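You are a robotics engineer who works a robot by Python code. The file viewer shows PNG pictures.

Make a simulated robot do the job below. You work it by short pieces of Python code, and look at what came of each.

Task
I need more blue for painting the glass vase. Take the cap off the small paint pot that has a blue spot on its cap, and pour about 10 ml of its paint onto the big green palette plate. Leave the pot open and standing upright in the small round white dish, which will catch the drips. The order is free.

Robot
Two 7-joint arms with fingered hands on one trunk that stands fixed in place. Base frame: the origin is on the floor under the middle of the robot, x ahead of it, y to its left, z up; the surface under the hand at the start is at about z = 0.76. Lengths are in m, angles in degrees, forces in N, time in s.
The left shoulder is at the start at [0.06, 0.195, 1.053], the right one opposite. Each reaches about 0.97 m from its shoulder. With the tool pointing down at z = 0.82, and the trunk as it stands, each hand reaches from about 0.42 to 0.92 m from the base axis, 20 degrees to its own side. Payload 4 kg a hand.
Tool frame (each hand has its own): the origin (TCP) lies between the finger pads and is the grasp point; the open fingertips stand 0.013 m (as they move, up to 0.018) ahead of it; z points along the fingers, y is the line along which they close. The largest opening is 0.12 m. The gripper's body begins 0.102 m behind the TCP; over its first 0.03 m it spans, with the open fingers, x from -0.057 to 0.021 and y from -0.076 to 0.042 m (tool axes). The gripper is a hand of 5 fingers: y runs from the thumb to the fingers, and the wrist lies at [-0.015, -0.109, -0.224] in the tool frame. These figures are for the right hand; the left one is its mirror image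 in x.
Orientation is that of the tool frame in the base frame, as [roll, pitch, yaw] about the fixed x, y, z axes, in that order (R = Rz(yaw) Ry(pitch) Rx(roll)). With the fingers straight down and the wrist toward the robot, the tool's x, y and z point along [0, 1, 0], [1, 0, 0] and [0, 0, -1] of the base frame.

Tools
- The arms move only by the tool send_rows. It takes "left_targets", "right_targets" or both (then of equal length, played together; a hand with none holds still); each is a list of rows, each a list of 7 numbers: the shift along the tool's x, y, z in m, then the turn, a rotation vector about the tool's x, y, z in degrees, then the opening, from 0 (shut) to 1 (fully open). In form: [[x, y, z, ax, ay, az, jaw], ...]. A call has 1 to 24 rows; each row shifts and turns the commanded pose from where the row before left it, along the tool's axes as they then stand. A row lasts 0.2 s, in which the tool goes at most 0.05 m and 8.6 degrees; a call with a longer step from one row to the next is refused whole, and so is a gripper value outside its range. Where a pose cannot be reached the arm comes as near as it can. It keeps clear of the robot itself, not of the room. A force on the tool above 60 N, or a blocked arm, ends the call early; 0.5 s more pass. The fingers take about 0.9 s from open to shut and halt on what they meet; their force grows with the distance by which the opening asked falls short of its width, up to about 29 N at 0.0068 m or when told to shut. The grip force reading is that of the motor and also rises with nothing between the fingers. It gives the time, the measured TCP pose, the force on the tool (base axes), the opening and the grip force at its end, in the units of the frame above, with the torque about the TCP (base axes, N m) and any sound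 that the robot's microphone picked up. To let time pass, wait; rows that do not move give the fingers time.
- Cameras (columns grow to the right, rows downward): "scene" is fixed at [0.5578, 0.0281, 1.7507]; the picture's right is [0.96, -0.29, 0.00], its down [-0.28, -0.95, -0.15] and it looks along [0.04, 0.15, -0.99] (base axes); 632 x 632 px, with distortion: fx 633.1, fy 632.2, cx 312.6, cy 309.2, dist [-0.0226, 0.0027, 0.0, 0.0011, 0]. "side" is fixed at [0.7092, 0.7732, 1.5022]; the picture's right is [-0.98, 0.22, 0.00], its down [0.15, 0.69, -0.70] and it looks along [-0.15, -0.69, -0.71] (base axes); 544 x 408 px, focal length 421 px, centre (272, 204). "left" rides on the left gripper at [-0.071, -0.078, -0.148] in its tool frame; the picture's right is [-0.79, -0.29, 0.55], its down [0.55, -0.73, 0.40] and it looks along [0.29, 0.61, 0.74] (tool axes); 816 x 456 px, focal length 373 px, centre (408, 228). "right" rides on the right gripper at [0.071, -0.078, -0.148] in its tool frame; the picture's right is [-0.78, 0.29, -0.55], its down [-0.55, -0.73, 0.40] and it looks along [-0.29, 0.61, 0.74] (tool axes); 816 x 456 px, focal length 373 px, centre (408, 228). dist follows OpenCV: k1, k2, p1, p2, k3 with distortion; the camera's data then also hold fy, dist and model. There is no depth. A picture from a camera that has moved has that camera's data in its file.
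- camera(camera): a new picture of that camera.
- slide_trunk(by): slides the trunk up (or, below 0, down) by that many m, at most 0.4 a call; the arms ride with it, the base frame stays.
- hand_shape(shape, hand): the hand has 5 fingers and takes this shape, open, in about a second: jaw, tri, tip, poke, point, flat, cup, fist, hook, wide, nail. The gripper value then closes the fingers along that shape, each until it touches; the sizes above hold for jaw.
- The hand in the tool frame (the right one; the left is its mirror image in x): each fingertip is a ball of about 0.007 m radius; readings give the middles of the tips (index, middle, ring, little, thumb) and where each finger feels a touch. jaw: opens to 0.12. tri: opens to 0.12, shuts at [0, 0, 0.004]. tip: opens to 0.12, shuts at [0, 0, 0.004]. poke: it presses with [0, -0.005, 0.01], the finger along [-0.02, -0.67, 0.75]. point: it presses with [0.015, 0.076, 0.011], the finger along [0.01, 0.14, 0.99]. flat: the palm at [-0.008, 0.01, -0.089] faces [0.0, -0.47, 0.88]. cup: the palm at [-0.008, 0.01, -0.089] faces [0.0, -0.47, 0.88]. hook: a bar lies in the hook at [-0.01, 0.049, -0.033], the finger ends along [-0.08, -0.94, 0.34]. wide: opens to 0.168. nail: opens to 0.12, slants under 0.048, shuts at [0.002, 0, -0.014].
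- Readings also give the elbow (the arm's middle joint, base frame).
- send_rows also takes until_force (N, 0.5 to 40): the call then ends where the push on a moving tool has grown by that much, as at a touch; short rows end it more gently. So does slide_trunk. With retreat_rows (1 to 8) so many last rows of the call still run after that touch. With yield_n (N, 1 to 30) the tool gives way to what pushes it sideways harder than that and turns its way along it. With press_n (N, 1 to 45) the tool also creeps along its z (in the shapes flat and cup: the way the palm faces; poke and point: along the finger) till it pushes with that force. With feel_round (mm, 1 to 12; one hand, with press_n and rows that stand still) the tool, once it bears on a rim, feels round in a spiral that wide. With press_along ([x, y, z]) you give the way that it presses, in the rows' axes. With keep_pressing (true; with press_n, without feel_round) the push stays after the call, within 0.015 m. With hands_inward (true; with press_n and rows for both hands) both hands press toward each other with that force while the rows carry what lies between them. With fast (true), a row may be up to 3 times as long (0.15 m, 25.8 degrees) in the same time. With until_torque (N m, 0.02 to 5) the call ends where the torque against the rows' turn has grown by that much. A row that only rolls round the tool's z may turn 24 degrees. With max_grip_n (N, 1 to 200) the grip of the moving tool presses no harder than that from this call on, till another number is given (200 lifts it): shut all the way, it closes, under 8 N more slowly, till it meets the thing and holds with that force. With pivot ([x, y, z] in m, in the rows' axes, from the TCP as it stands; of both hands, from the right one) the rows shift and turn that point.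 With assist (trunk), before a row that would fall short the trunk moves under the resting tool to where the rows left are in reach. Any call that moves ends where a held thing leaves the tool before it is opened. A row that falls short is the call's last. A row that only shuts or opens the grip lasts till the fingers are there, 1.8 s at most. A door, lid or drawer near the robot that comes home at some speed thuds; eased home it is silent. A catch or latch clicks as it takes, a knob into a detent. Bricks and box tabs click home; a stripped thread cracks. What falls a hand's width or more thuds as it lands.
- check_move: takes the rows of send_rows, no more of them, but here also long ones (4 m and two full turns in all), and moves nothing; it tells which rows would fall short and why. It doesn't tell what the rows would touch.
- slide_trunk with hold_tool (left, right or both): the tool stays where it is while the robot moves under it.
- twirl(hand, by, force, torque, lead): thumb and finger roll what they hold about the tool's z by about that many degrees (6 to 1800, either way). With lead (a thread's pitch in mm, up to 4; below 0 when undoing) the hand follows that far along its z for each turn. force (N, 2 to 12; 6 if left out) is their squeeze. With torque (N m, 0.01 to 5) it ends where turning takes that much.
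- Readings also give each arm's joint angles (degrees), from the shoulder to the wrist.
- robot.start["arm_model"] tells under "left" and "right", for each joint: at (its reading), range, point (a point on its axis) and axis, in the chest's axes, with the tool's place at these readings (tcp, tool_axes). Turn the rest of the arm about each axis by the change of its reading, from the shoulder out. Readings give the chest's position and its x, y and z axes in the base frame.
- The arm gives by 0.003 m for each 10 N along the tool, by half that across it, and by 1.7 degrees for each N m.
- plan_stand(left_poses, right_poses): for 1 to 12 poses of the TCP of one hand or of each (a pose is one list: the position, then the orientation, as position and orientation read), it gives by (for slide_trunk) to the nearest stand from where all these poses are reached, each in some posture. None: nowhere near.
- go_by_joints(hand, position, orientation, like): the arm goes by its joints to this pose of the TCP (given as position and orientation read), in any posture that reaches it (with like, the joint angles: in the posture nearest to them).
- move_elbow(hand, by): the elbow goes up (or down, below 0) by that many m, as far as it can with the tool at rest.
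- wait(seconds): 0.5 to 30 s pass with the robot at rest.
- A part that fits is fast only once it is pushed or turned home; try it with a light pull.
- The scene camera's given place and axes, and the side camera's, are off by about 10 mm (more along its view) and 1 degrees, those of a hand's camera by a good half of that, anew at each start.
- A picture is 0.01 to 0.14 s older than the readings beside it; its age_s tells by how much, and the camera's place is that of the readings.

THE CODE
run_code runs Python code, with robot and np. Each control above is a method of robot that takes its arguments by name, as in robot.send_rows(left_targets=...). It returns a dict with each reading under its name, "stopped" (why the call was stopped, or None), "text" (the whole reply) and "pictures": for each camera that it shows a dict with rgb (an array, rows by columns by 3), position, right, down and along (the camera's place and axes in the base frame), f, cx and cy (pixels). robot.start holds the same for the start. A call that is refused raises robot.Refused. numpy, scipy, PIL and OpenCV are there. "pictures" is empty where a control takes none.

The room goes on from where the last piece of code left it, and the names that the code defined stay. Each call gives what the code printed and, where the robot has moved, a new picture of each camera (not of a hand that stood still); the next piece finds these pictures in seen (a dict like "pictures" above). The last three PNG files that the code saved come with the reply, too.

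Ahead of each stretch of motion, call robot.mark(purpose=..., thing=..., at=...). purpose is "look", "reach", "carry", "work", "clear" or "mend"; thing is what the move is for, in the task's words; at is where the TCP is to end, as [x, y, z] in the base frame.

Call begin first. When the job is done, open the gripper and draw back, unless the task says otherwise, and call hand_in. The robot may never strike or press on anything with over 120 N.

Request:
begin()

```text
The code runs in /workdir/runs/start0.
time: 0.0
left_position: [0.538, 0.3544, 1.0679]
left_orientation: [-179.9, 0.1, 90.0]
left_contact_force: [-0.1, -0.3, -0.9]
left_wrist_torque: [0.0, 0.0, 0.0]
left_finger_gap: 0.1198
left_gripper_force: 0.2
left_shape: jaw
left_fingertips: [[-0.0063, 0.0674, 0.0041], [0.0115, 0.0672, 0.0049], [0.0278, 0.0683, 0.0003], [0.0433, 0.0688, -0.0185], [-0.0007, -0.0665, 0.0022]]
left_joint angles: [6.8, -3.1, 2.8, 114.7, -26.0, 31.5, 7.1]
left_elbow: [0.0809, 0.3166, 1.3839]
right_position: [0.6247, -0.1409, 1.0743]
right_orientation: [-179.9, 0.1, 90.0]
right_contact_force: [0.6, 0.0, 0.1]
right_wrist_torque: [0.0, 0.0, 0.0]
right_finger_gap: 0.1197
right_gripper_force: 0.1
right_shape: jaw
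right_fingertips: [[0.0065, 0.0668, 0.0045], [-0.0117, 0.0667, 0.0045], [-0.028, 0.0674, 0.0001], [-0.043, 0.0695, -0.0183], [-0.0007, -0.0675, 0.0017]]
right_joint angles: [-32.7, 15.0, -14.5, 107.1, -44.6, 35.0, 45.0]
right_elbow: [0.171, -0.2509, 1.3835]
trunk travel left (down, up): [-0.475, 0.115]
chest position: [0.0013, 0.0006, 1.0532]
chest axes: [[1.0, -0.0002, -0.0015], [0.0002, 1.0, -0.0005], [0.0015, 0.0005, 1.0]]
at 0 s; pictures: scene, right, left, side
```

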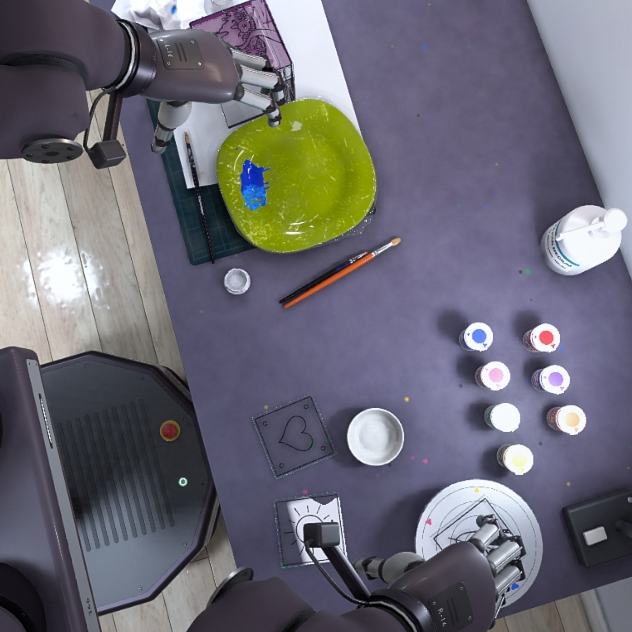

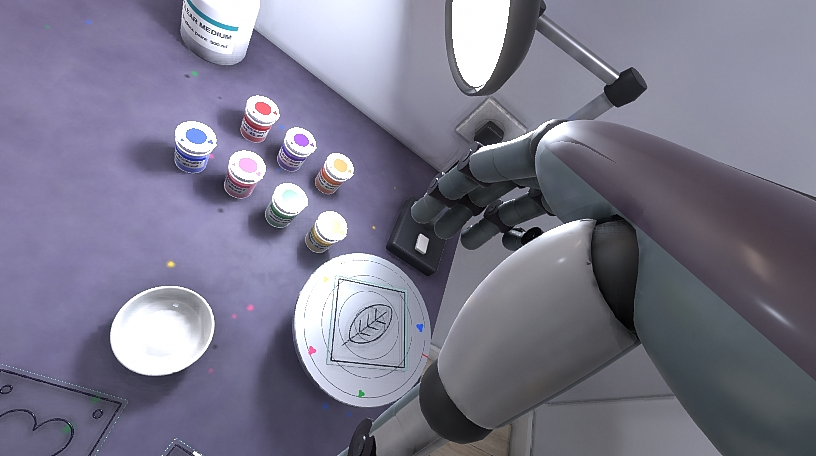

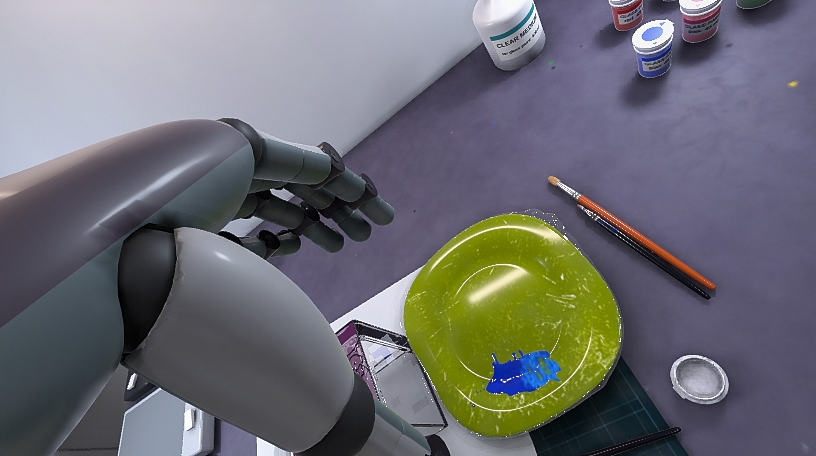

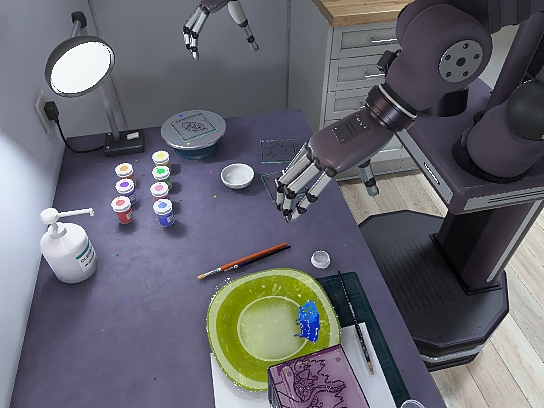

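```python
import numpy as np, cv2, json
from PIL import Image
S=robot.start
print(S.keys())
for k,v in S['pictures'].items():
    print(k,{a:(b if a!='rgb' else b.shape) for a,b in v.items()})
print(json.dumps(S['arm_model'],default=str))
def crop(p,x0,y0,x1,y1,s,name):
    im=Image.fromarray(np.asarray(p['rgb']).astype(np.uint8)).crop((x0,y0,x1,y1)).resize(((x1-x0)*s,(y1-y0)*s),Image.BICUBIC)
    im.save(name)
P=S['pictures']
crop(P['right'],150,80,370,270,5,'a.png')
crop(P['left'],590,0,750,100,6,'b.png')
crop(P['scene'],440,300,600,480,6,'c.png')
```

```text
dict_keys(['stopped', 'text', 'time', 'left_position', 'left_orientation', 'left_contact_force', 'left_wrist_torque', 'left_finger_gap', 'left_gripper_force', 'left_shape', 'left_fingertips', 'left_joint angles', 'left_elbow', 'right_position', 'right_orientation', 'right_contact_force', 'right_wrist_torque', 'right_finger_gap', 'right_gripper_force', 'right_shape', 'right_fingertips', 'right_joint angles', 'right_elbow', 'trunk travel left (down, up)', 'chest position', 'chest axes', 'pictures', 'arm_model'])
scene {'position': array([0.5578, 0.0281, 1.7507]), 'right': array([ 0.9583, -0.2856,  0.    ]), 'down': array([-0.2822, -0.9469, -0.1541]), 'along': array([ 0.044 ,  0.1477, -0.9881]), 'f': 633.1, 'cx': 312.6, 'cy': 309.2, 'fy': 632.2, 'dist': array([-0.0226,  0.0027,  0.    ,  0.0011,  0.    ]), 'model': 'radial', 'age_s': 0.06, 'rgb': (632, 632, 3)}
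right {'position': array([ 0.5476, -0.0716,  1.224 ]), 'right': array([ 0.2908, -0.7846,  0.5475]), 'down': array([-0.7348, -0.5496, -0.3975]), 'along': array([ 0.6128, -0.2868, -0.7364]), 'f': 372.8, 'cx': 408.0, 'cy': 228.0, 'age_s': 0.042, 'rgb': (456, 816, 3)}
left {'position': array([0.4589, 0.2857, 1.2169]), 'right': array([-0.2919, -0.7845, -0.5472]), 'down': array([-0.7355,  0.5499, -0.396 ]), 'along': array([ 0.6115,  0.2869, -0.7374]), 'f': 372.8, 'cx': 408.0, 'cy': 228.0, 'age_s': 0.038, 'rgb': (456, 816, 3)}
side {'position': array([0.7092, 0.7732, 1.5022]), 'right': array([-0.9762,  0.2171,  0.    ]), 'down': array([ 0.1544,  0.6945, -0.7028]), 'along': array([-0.1525, -0.686 , -0.7114]), 'f': 421.0, 'cx': 272.0, 'cy': 204.0, 'age_s': 0.041, 'rgb': (408, 544, 3)}
{"left": {"at": [6.76, -3.08, 2.79, 114.69, -26.02, 31.51, 7.11], "range": [[-129.0, 129.0], [-84.0, 118.0], [-147.0, 147.0], [2.0, 147.0], [-164.0, 164.0], [-115.0, 115.0], [-172.0, 172.0]], "point": [[0.0587, 0.1372, -0.1557], [0.0584, 0.1941, 0.0005], [0.0526, 0.2297, 0.0998], [0.0766, 0.3157, 0.3328], [0.1955, 0.3211, 0.3239], [0.4251, 0.37, 0.2404], [0.4673, 0.37, 0.1846]], "axis": [[-0.0014, 0.3425, 0.9395], [-0.1173, 0.933, -0.3403], [0.0548, -0.336, -0.9403], [-0.0688, 0.9382, -0.3393], [-0.9279, 0.0647, 0.3671], [0.0989, 0.9923, 0.0751], [-0.6033, -0.0002, 0.7975]], "slides": [false, false, false, false, false, false, false], "tcp": [0.5341, 0.355, 0.017], "tool_axes": [[0.0002, 1.0, 0.0004], [1.0, -0.0002, 0.0019], [0.0019, 0.0004, -1.0]]}, "right": {"at": [-32.69, 15.02, -14.48, 107.07, -44.57, 35.03, 44.97], "range": [[-129.0, 129.0], [-84.0, 118.0], [-147.0, 147.0], [2.0, 147.0], [-164.0, 164.0], [-115.0, 115.0], [-172.0, 172.0]], "point": [[0.0587, -0.1381, -0.1558], [0.0584, -0.1951,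 0.0003], [0.0813, -0.2163, 0.1013], [0.1695, -0.252, 0.3319], [0.2801, -0.2093, 0.3187], [0.5134, -0.1576, 0.2482], [0.5556, -0.1576, 0.1924]], "axis": [[0.0014, 0.3433, -0.9392], [-0.5405, 0.7904, 0.2882], [0.2167, -0.2002, 0.9555], [-0.3201, 0.9101, 0.2632], [0.818, 0.4057, -0.4078], [-0.5634, 0.7078, -0.4261], [0.6034, 0.0003, -0.7974]], "slides": [false, false, false, false, false, false, false], "tcp": [0.6225, -0.1425, 0.0248], "tool_axes": [[0.0002, 1.0, 0.0005], [1.0, -0.0002, 0.002], [0.002, 0.0005, -1.0]]}}
at 0 s; pictures: a.png, b.png, c.png
```

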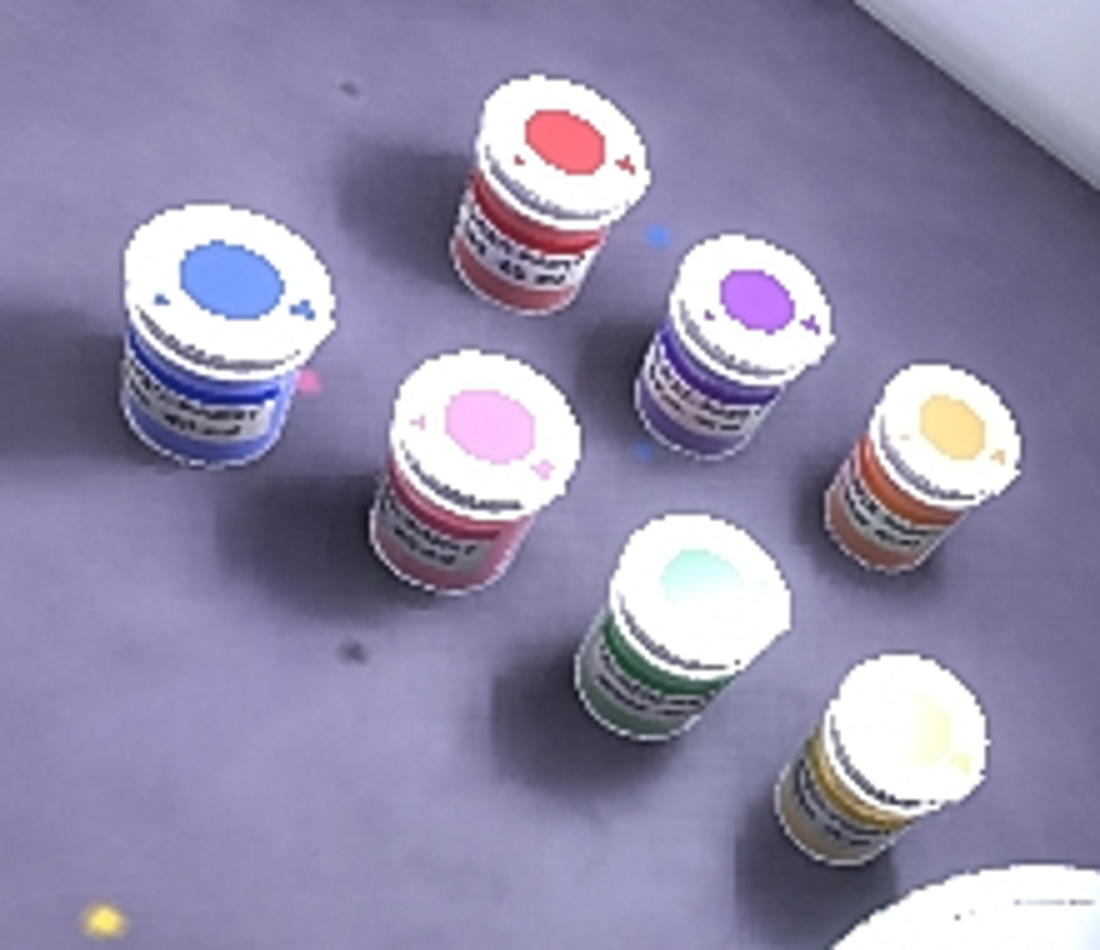

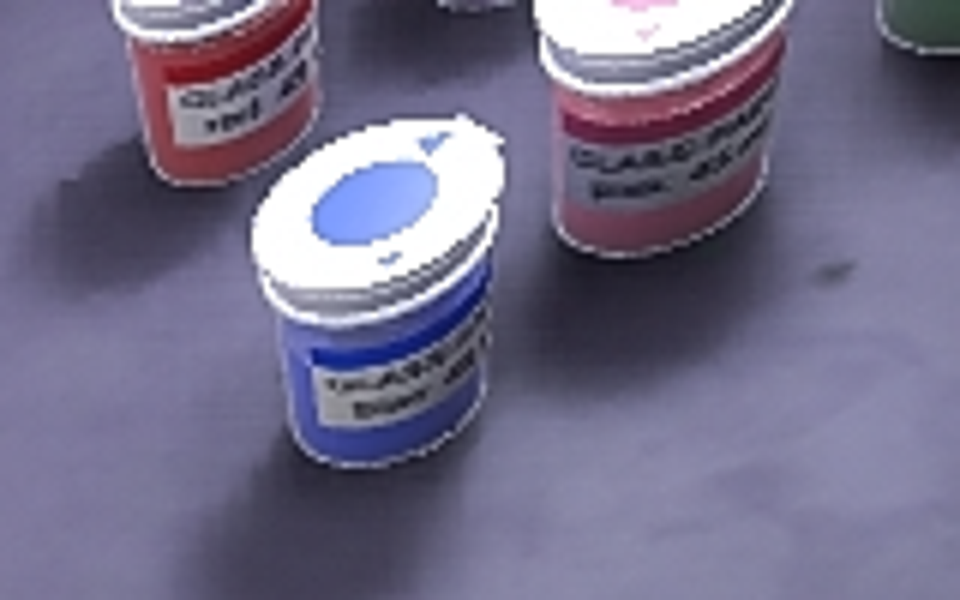

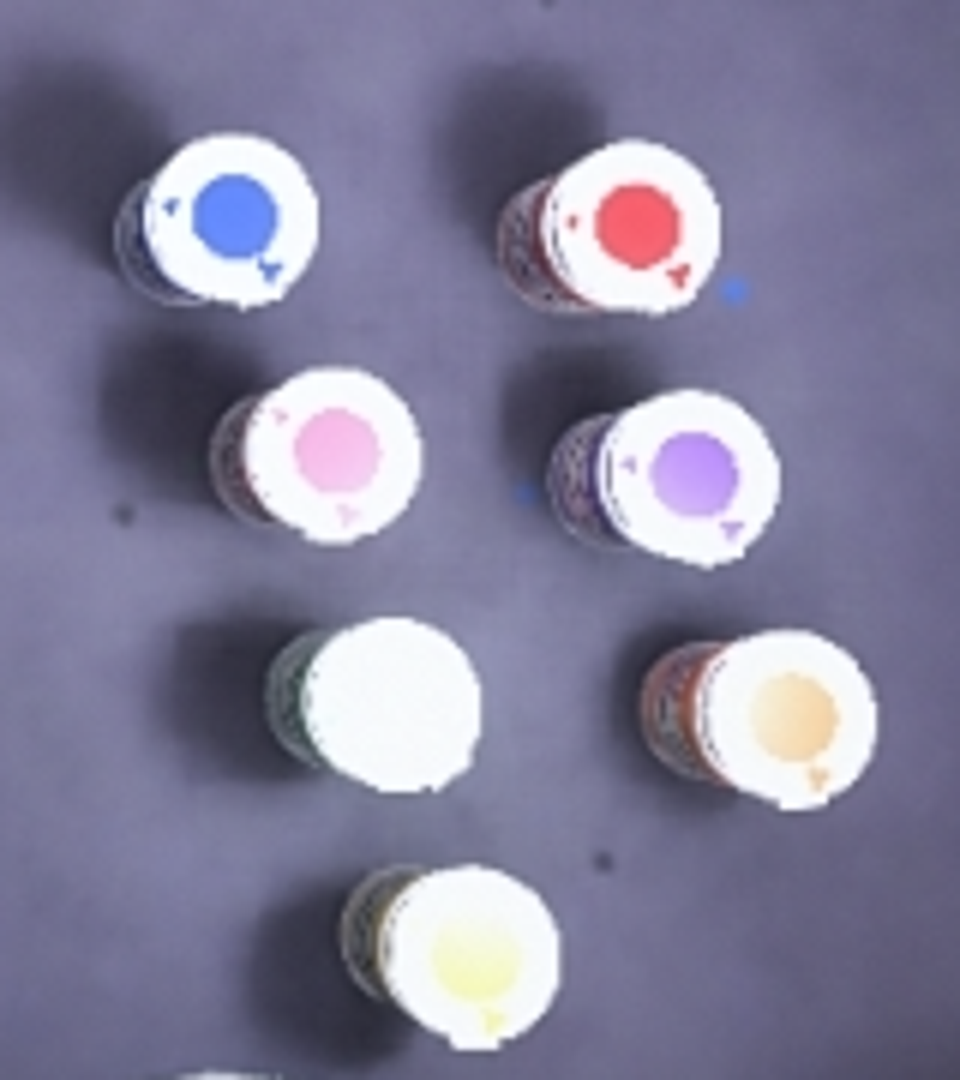

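```python
crop(P['side'],100,140,270,240,7,'a.png')
crop(P['right'],165,112,225,182,14,'b.png')
crop(P['scene'],200,80,420,320,5,'c.png')
```

```text
at 0 s; pictures: a.png, b.png, c.png
```

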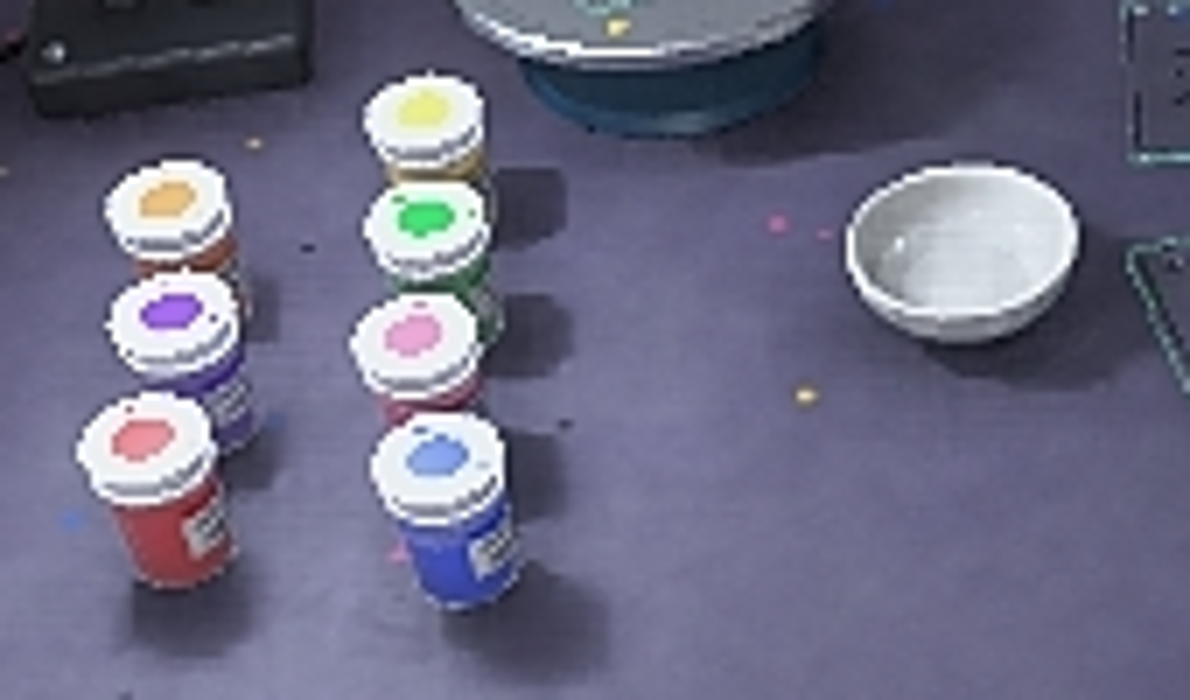

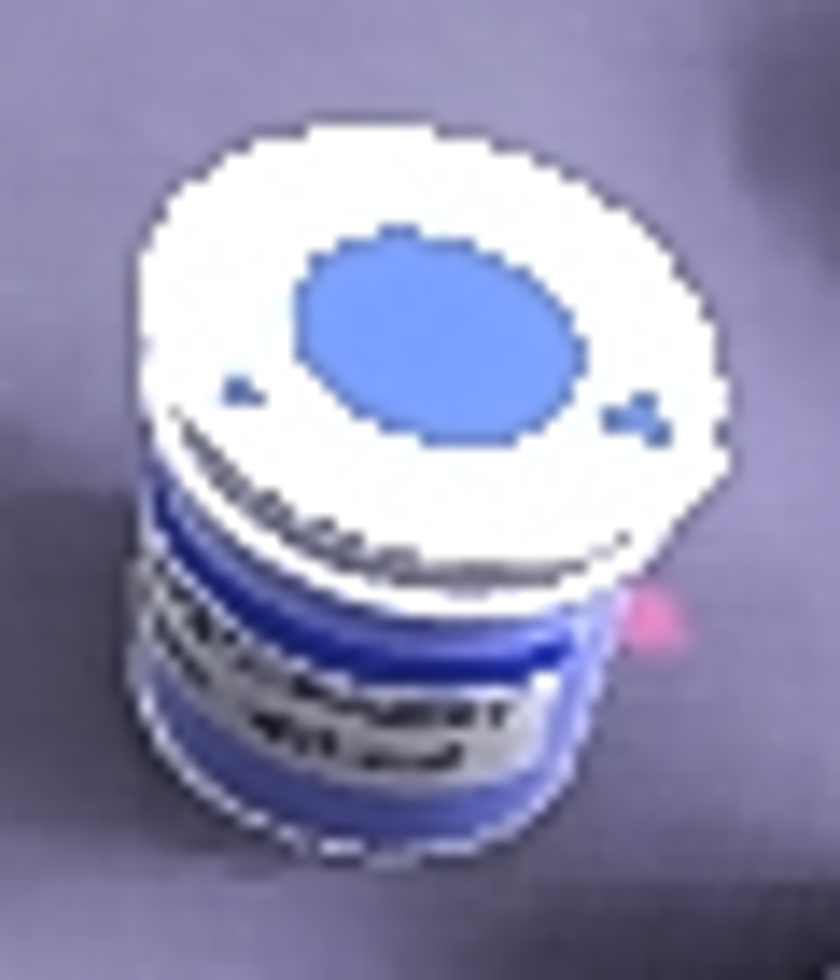

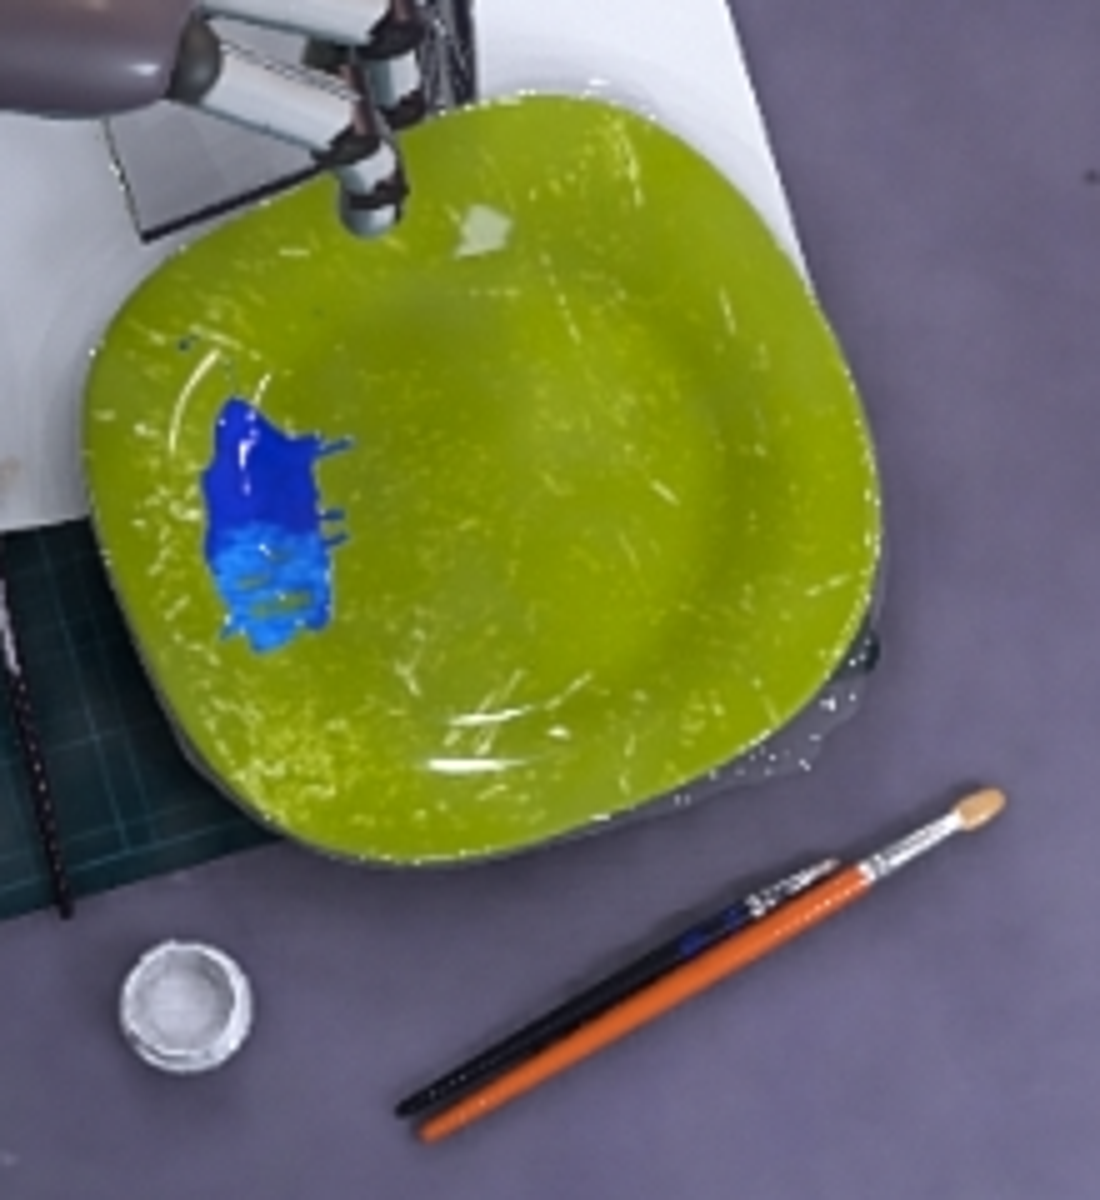

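```python
from scipy.spatial.transform import Rotation as Rot
from scipy.optimize import least_squares
def camR(p): 
    R=np.array([p['right'],p['down'],p['along']],float).T
    u,s,vt=np.linalg.svd(R); return u@vt
def proj(p,X,R=None,t=None):
    R=camR(p) if R is None else R; t=np.array(p['position']) if t is None else t
    X=np.atleast_2d(X); c=(X-t)@R
    x=c[:,0]/c[:,2]; y=c[:,1]/c[:,2]
    if 'dist' in p:
        k1,k2,p1,p2,k3=p['dist']; r2=x*x+y*y; d=1+k1*r2+k2*r2*r2+k3*r2**3
        x,y=x*d+2*p1*x*y+p2*(r2+2*x*x), y*d+p1*(r2+2*y*y)+2*p2*x*y
    return np.stack([p['f']*x+p['cx'],p.get('fy',p['f'])*y+p['cy']],1)
def ray(p,uv,R=None):
    R=camR(p) if R is None else R
    if 'dist' in p:
        K=np.array([[p['f'],0,p['cx']],[0,p['fy'],p['cy']],[0,0,1]])
        x,y=cv2.undistortPoints(np.array([[uv]],float),K,np.array(p['dist']))[0,0]
    else: x,y=(uv[0]-p['cx'])/p['f'],(uv[1]-p['cy'])/p['f']
    d=R@np.array([x,y,1]); return d/np.linalg.norm(d)
def onz(p,uv,z):
    d=ray(p,uv); t=np.array(p['position']); return t+d*(z-t[2])/d[2]
def blob(p,uv,r=4,thr=0.5):
    im=np.asarray(p['rgb']).astype(float); u,v=int(round(uv[0]-.5)),int(round(uv[1]-.5))
    w=im[max(v-r,0):v+r+1,max(u-r,0):u+r+1]
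    b=np.median(np.concatenate([w[0],w[-1],w[:,0],w[:,-1]]),0)
    d=np.linalg.norm(w-b,axis=2); m=d>thr*d.max()
    n,l=cv2.connectedComponents(m.astype(np.uint8))
    best=max(range(1,n),key=lambda i:(d*(l==i)).sum())
    yy,xx=np.nonzero(l==best); ww=d[yy,xx]
    return np.array([np.average(xx,weights=ww)+max(u-r,0)+.5,np.average(yy,weights=ww)+max(v-r,0)+.5])
for k in ['scene','side']:
    p=P[k]; h,w,_=p['rgb'].shape; crop(p,0,0,w,h,2,k+'.png')
crop(P['left'],400,0,816,456,3,'l.png')
```

```text
at 0 s; pictures: scene.png, side.png, l.png
```

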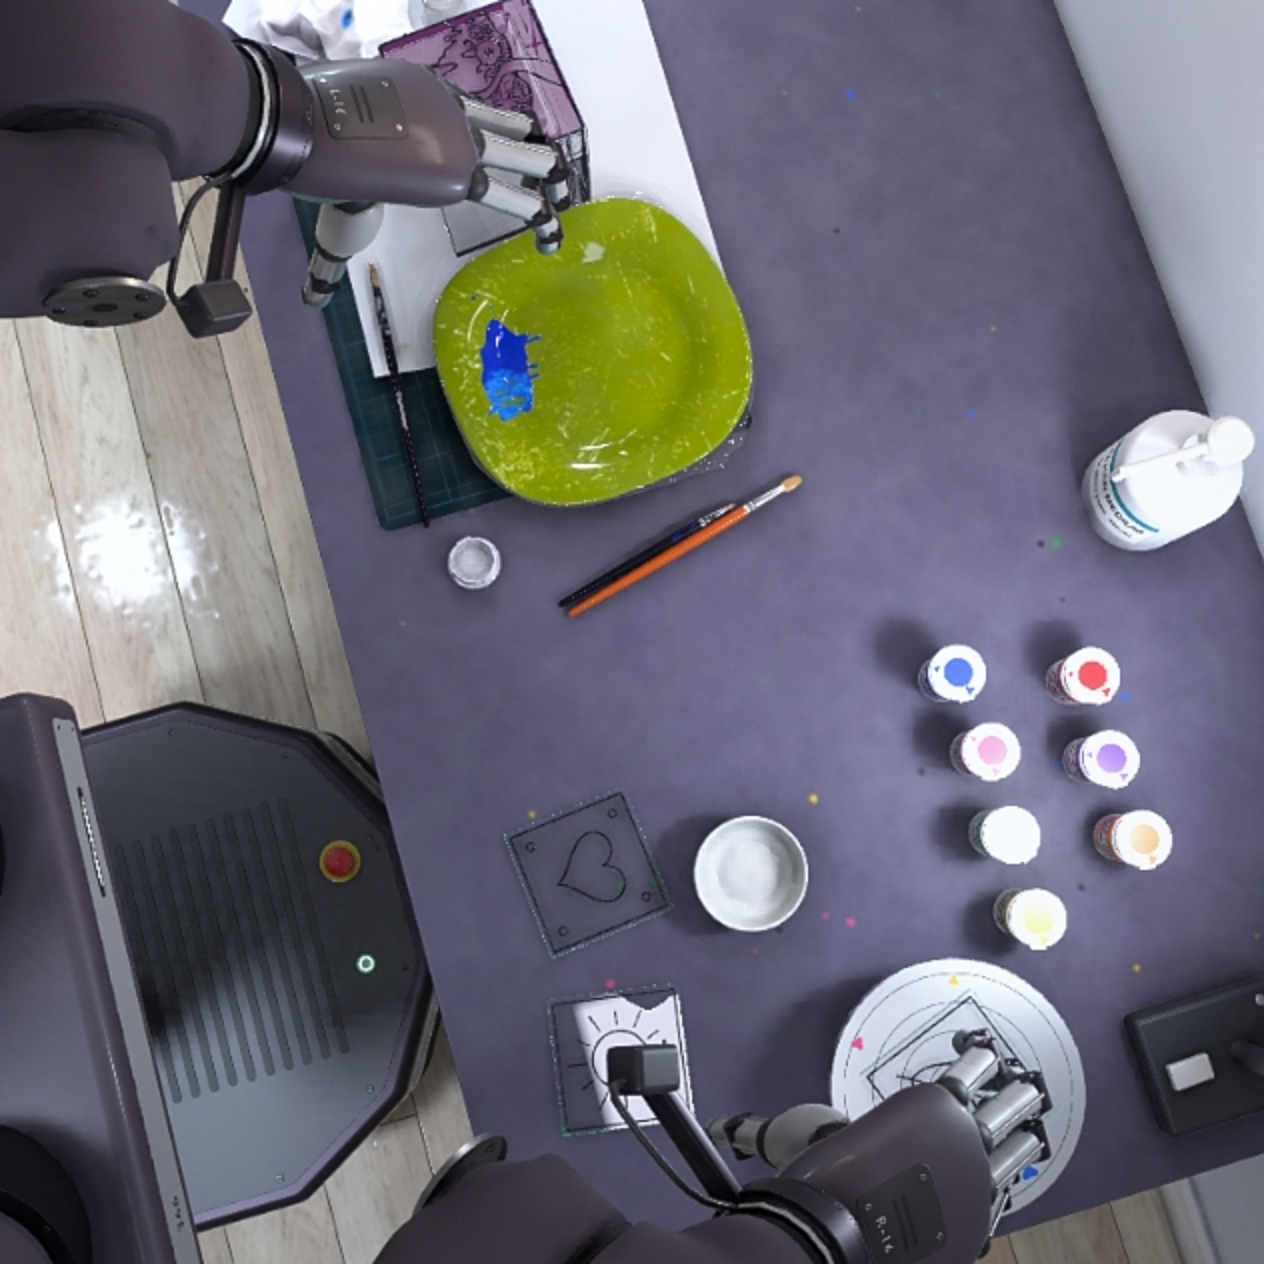

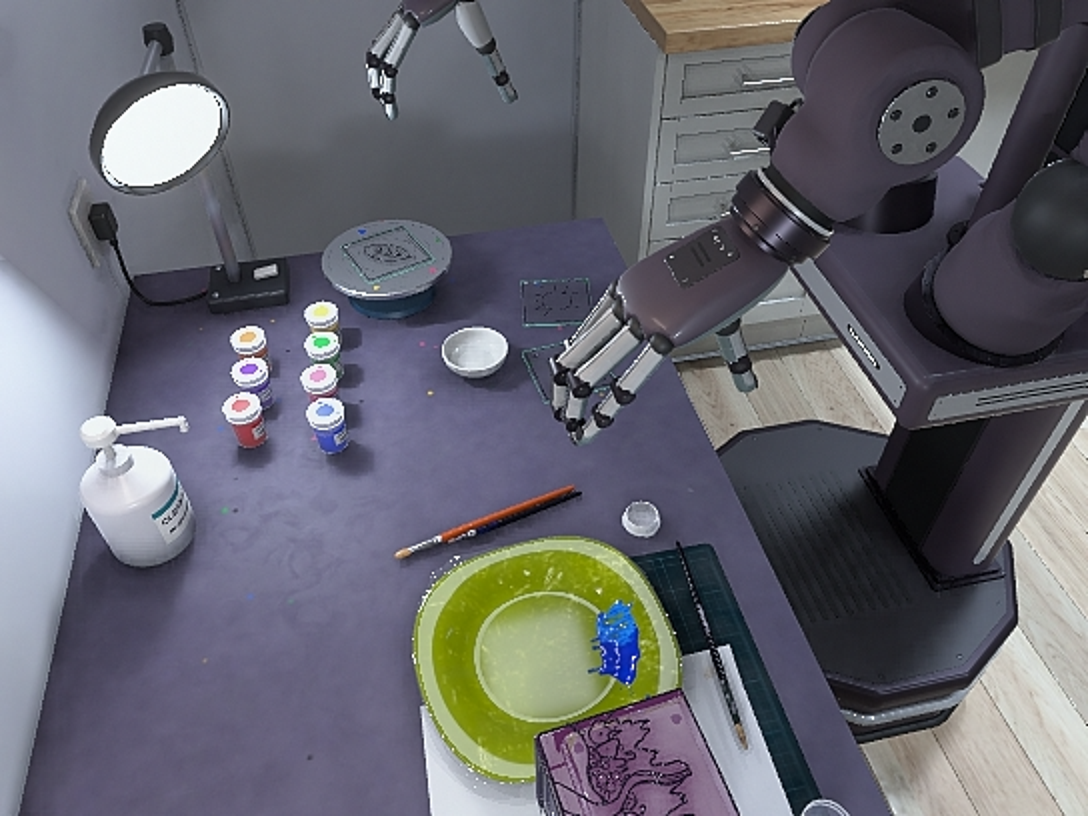

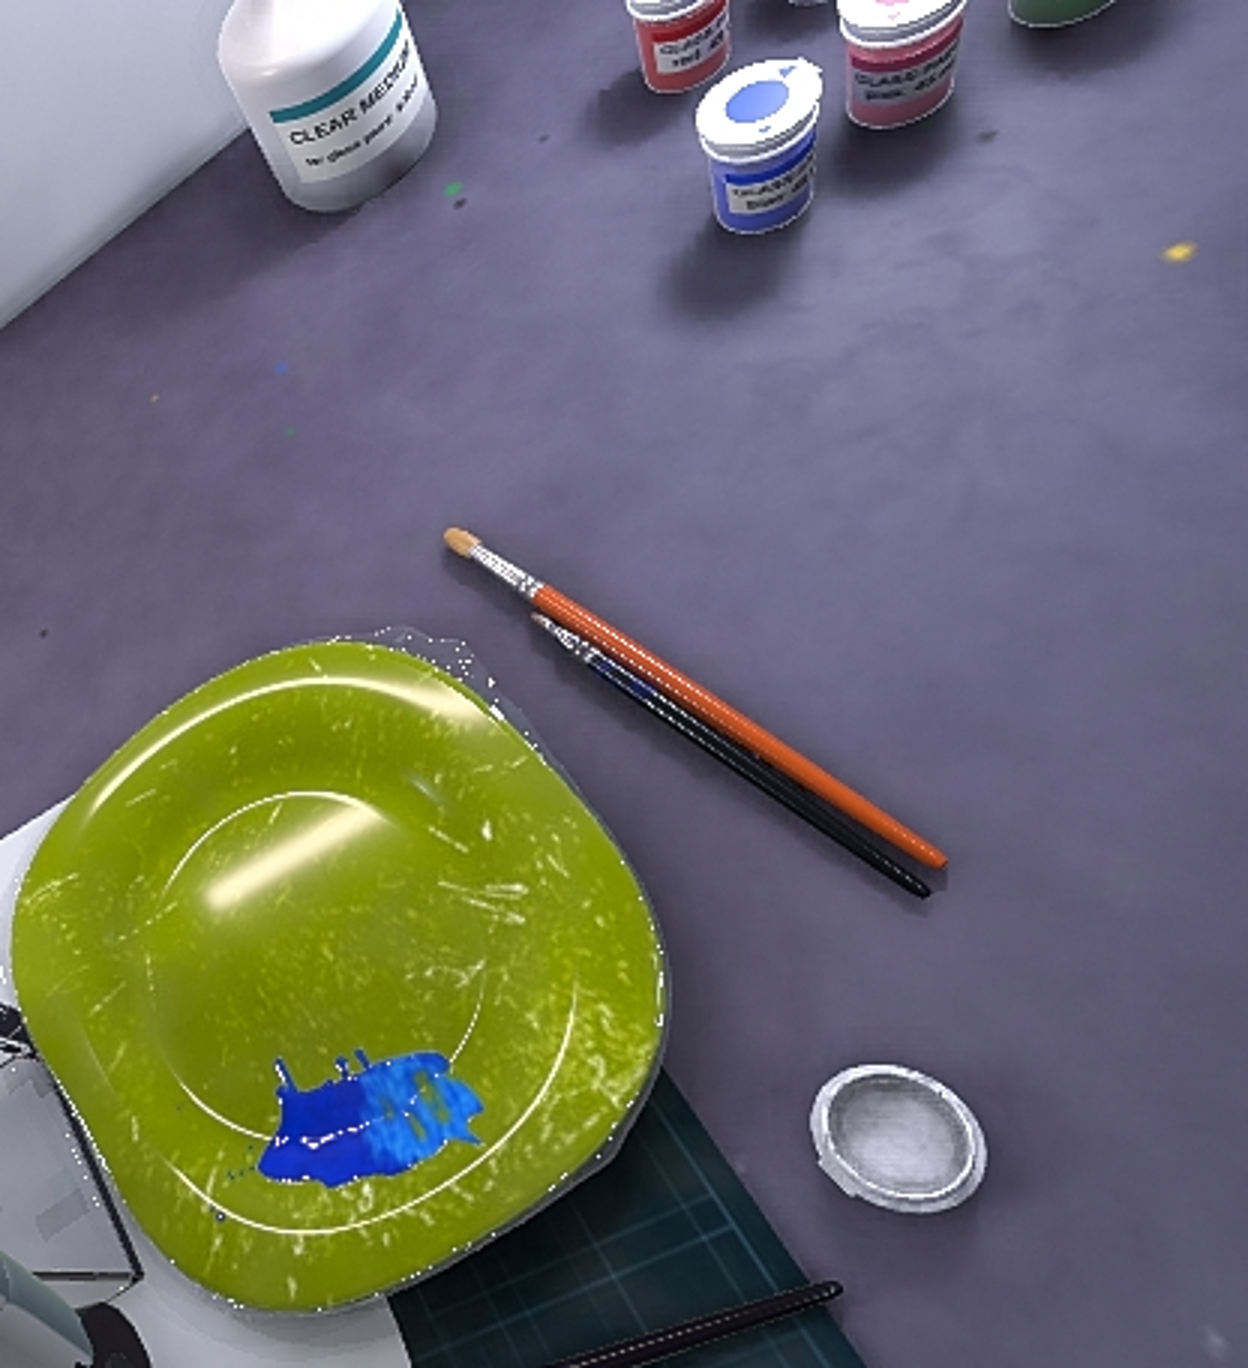

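```python
crop(P['left'],660,345,740,415,12,'a.png')
crop(P['side'],300,240,340,280,16,'b.png')
crop(P['right'],0,0,460,456,3,'c.png')
```

```text
at 0 s; pictures: a.png, b.png, c.png
```

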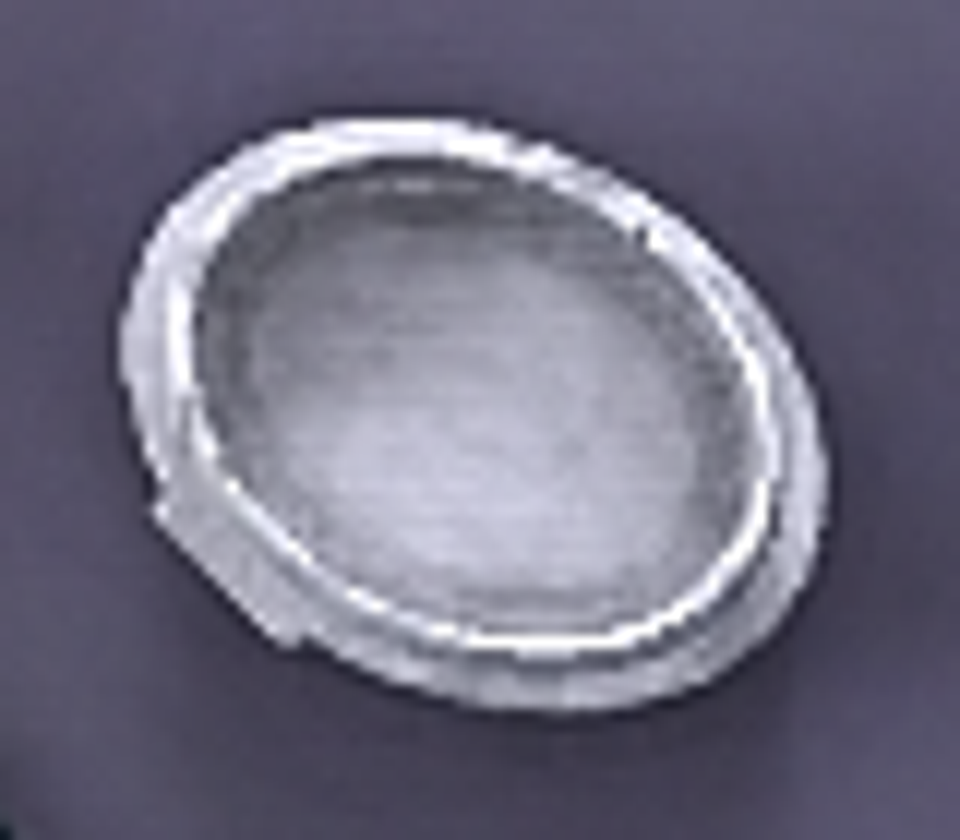

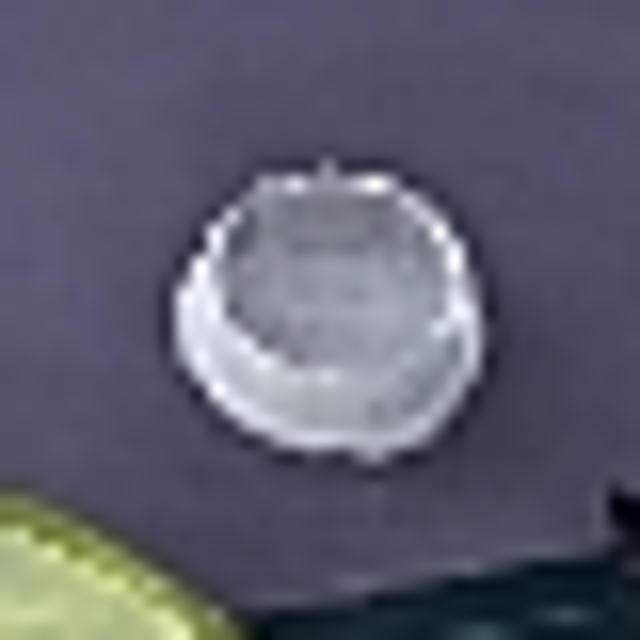

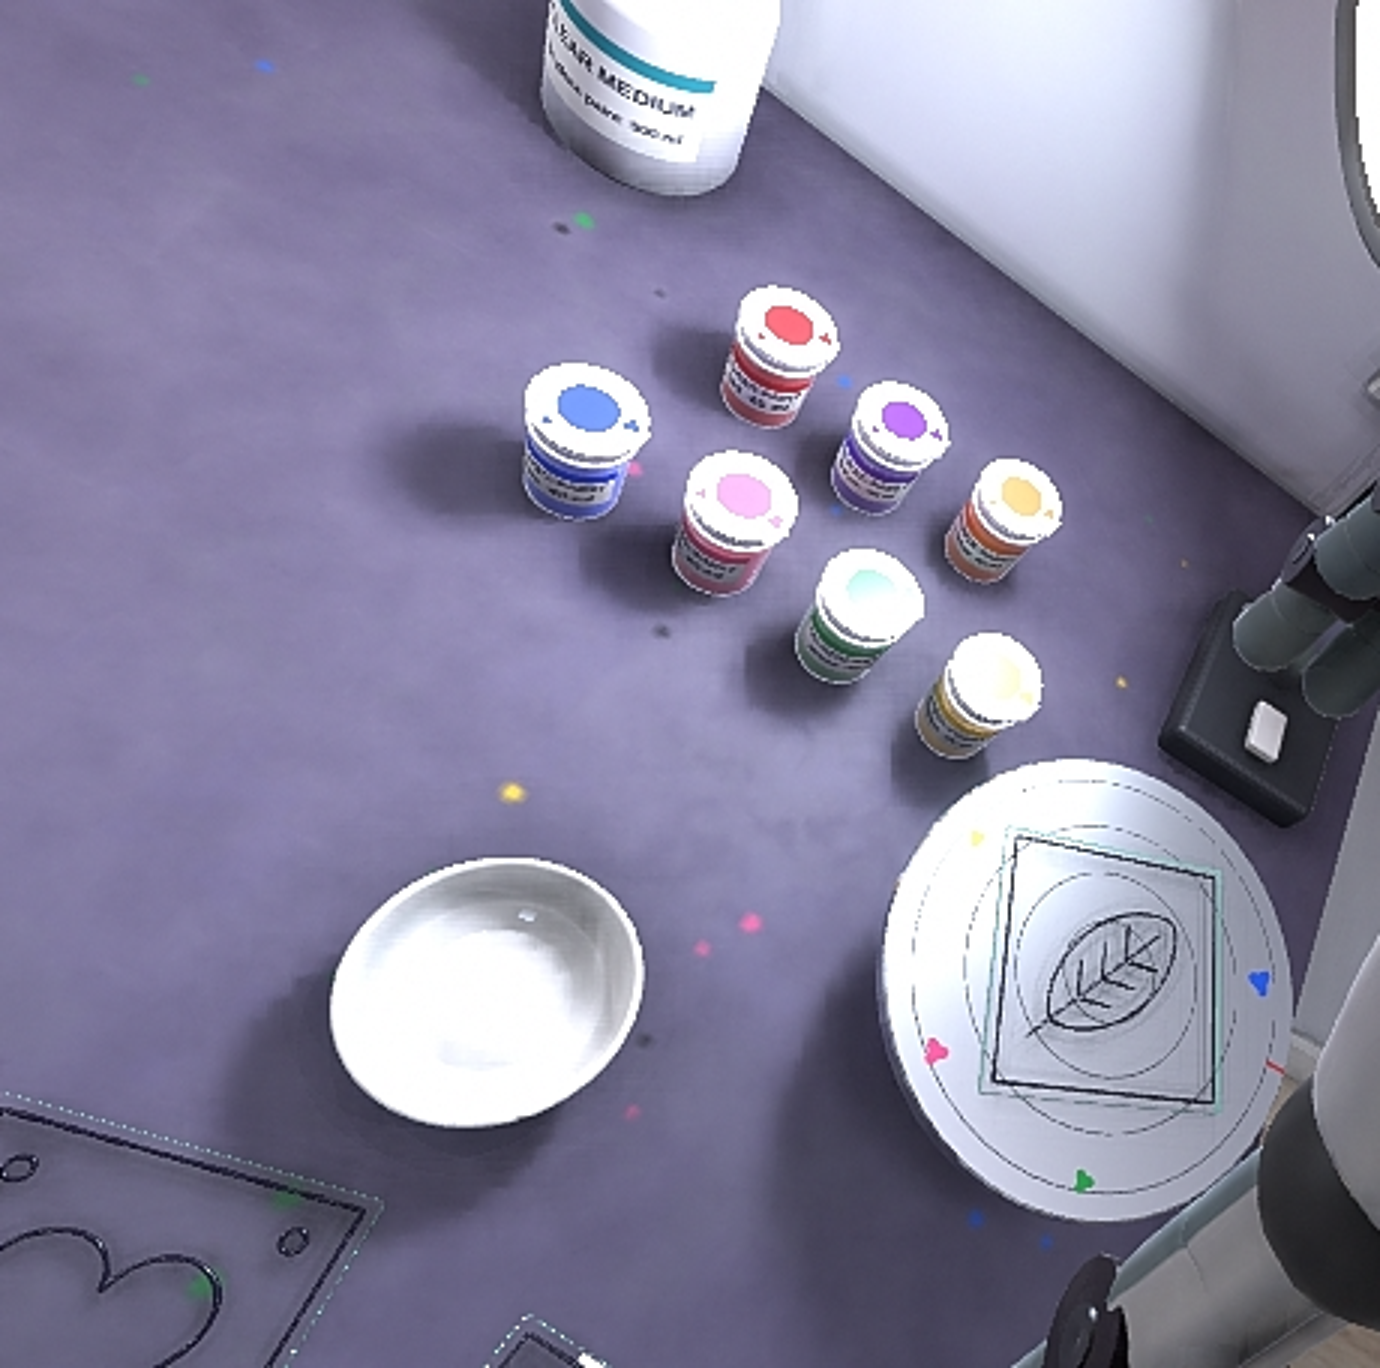

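```python
# observations (pixel coords, edge convention)
def sc(x,y): return (x/2,y/2)
def rt(x,y): return (x/3,y/3)
def lf(x,y): return (400+x/3,y/3)
def sd(x,y): return (x/2,y/2)
def sd7(x,y): return (100+x/7,140+y/7)
obs={
 'T_yel':{'scene':sc(813,798),'right':rt(512,793),'left':lf(1180,252),'side':sd7(806,396)},
 'T_grn':{'scene':sc(1056,543),'right':rt(584,220),'left':lf(453,189),'side':sd(225,510)},
 'T_blu':{'scene':sc(971,414),'right':rt(265,66),'left':lf(281,368),'side':sd(250,597)},
 'T_pk':{'scene':sc(851,922),'right':rt(751,923),'side':sd7(777,224)},
 'T_y2':{'scene':sc(1136,968),'right':rt(1121,682),'side':sd7(254,144)},
 'T_dk':{'scene':sc(921,772),'right':rt(661,631),'left':lf(987,135),'side':sd7(566,424)},
 'T_dk2':{'scene':sc(837,231),'left':lf(43,633),'side':sd(310,757)},
 'T_y3':{'scene':sc(993,328),'left':lf(154,398),'side':sd(205,660)},
 'T_b2':{'scene':sc(1124,697),'right':rt(844,382),'side':sd7(70,521)},
 'blue':{'scene':sc(958,672),'right':rt(589,408),'left':lf(757,101),'side':sd7(437,457)},
 'red':{'scene':sc(1093,675),'right':rt(789,325),'side':sd7(143,438)},
 'pink':{'scene':sc(992,750),'right':rt(744,495),'side':sd7(413,335)},
 'purp':{'scene':sc(1111,758),'right':rt(904,419),'side':sd7(172,312)},
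 'oran':{'scene':sc(1144,839),'right':rt(1021,495),'side':sd7(167,200)},
 'ttp':{'scene':sc(858,1043),'right':rt(936,1051),'side':sd(434,270)},
 'ttb':{'scene':sc(1030,1172),'right':rt(1260,983),'side':sd(361,232)},
 'brush':{'scene':sc(792,483),'left':lf(459,541),'side':sd(402,554)},
 'brushend':{'scene':sc(570,613),'left':lf(943,861),'side':sd(574,488)},
}
O={}
for n,d in obs.items():
    O[n]={}
    for c,uv in d.items():
        uv=np.array(uv)
        if n.startswith('T_') or n.startswith('tt'):
            b=blob(P[c],uv,r=5 if c in('left','right') else 3)
            if np.linalg.norm(b-uv)<1.5: uv=b
        O[n][c]=uv
names=list(O); cams=['scene','side','left','right']
def tri(items):
    A=np.zeros((3,3));b=np.zeros(3)
    for p,uv in items:
        d=ray(p,uv);M=np.eye(3)-np.outer(d,d);A+=M;b+=M@np.array(p['position'])
    return np.linalg.solve(A,b)
X0=np.array([tri([(P[c],uv) for c,uv in O[n].items()]) for n in names])
for off in (0,0.5):
  def res(x):
    r=[];X=x[25:].reshape(-1,3);zt=x[24]
    for i,c in enumerate(cams):
        dt=x[6*i:6*i+3];dr=x[6*i+3:6*i+6]
        k=1 if i<2 else .55
        r+=list(dt/(0.006*k))+list(dr/(np.radians(0.6)*k))
        R=Rot.from_rotvec(dr).as_matrix()@camR(P[c]);t=P[c]['position']+dt
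        for j,n in enumerate(names):
            if c in O[n]: r+=list((proj(P[c],X[j],R,t)[0]-(O[n][c]-off))/0.4)
    for j,n in enumerate(names):
        if n.startswith('T_'): r.append((X[j,2]-zt)/0.0003)
    r.append((zt-0.76)/0.01)
    return np.array(r)
  s=least_squares(res,np.r_[np.zeros(24),0.76,X0.ravel()],loss='soft_l1')
  print(off,s.cost,s.x[24])
  for i,c in enumerate(cams): print(c,np.round(s.x[6*i:6*i+3]*1000,1),np.round(np.degrees(s.x[6*i+3:6*i+6]),2))
  if off==0: sol=s
for j,n in enumerate(names): print(n,np.round(X0[j],4),np.round(sol.x[25:].reshape(-1,3)[j],4))
```

```text
0 9.207202151429433 0.7650436341246755
scene [-1.2  0.2 -0.5] [-0.3   0.44  0.41]
side [-0.2  0.7  4.3] [-0.25 -0.23  0.34]
left [ 2.  -0.2 -6.1] [-0.47  0.08 -0.04]
right [-1.4 -0.1  1.7] [ 0.23  0.09 -0.07]
0.5 9.880302457545408 0.7653012617447856
scene [-1.  -0.2 -1. ] [-0.31  0.41  0.41]
side [-0.5  0.8  4.5] [-0.16 -0.21  0.32]
left [ 2.   0.1 -6.7] [-0.5   0.12 -0.03]
right [-1.4 -0.3  1.9] [ 0.22  0.11 -0.09]
T_yel [ 0.6935 -0.0034  0.761 ] [ 0.6917 -0.005   0.765 ]
T_grn [0.9399 0.1346 0.7628] [0.9369 0.1329 0.765 ]
T_blu [0.9092 0.2549 0.7629] [0.9058 0.2524 0.765 ]
T_pk [ 0.6924 -0.1002  0.7591] [ 0.6909 -0.1017  0.765 ]
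T_y2 [ 0.889  -0.1942  0.7619] [ 0.8885 -0.1954  0.7651]
T_dk [ 0.7796 -0.0067  0.7625] [ 0.778  -0.0084  0.7651]
T_dk2 [0.8521 0.4369 0.7691] [0.8497 0.4324 0.7651]
T_y3 [0.9479 0.3198 0.7683] [0.9462 0.316  0.7651]
T_b2 [0.95   0.0031 0.7615] [0.9481 0.002  0.765 ]
blue [0.8166 0.0571 0.8175] [0.8145 0.0555 0.82  ]
red [0.9112 0.0268 0.8162] [0.9092 0.0256 0.8197]
pink [ 0.8223 -0.0046  0.8154] [ 0.8204 -0.0061  0.8196]
purp [ 0.9035 -0.0348  0.8167] [ 0.9019 -0.0359  0.8204]
oran [ 0.9067 -0.0967  0.8168] [ 0.9054 -0.0977  0.8204]
ttp [ 0.6625 -0.173   0.8238] [ 0.6616 -0.1743  0.8293]
ttb [ 0.7498 -0.2888  0.8257] [ 0.7498 -0.2904  0.8292]
brush [0.7516 0.2423 0.7714] [0.7494 0.238  0.7711]
brushend [0.5526 0.1912 0.7661] [0.551  0.1858 0.7674]
at 0 s; pictures: none, as the robot has not moved
```

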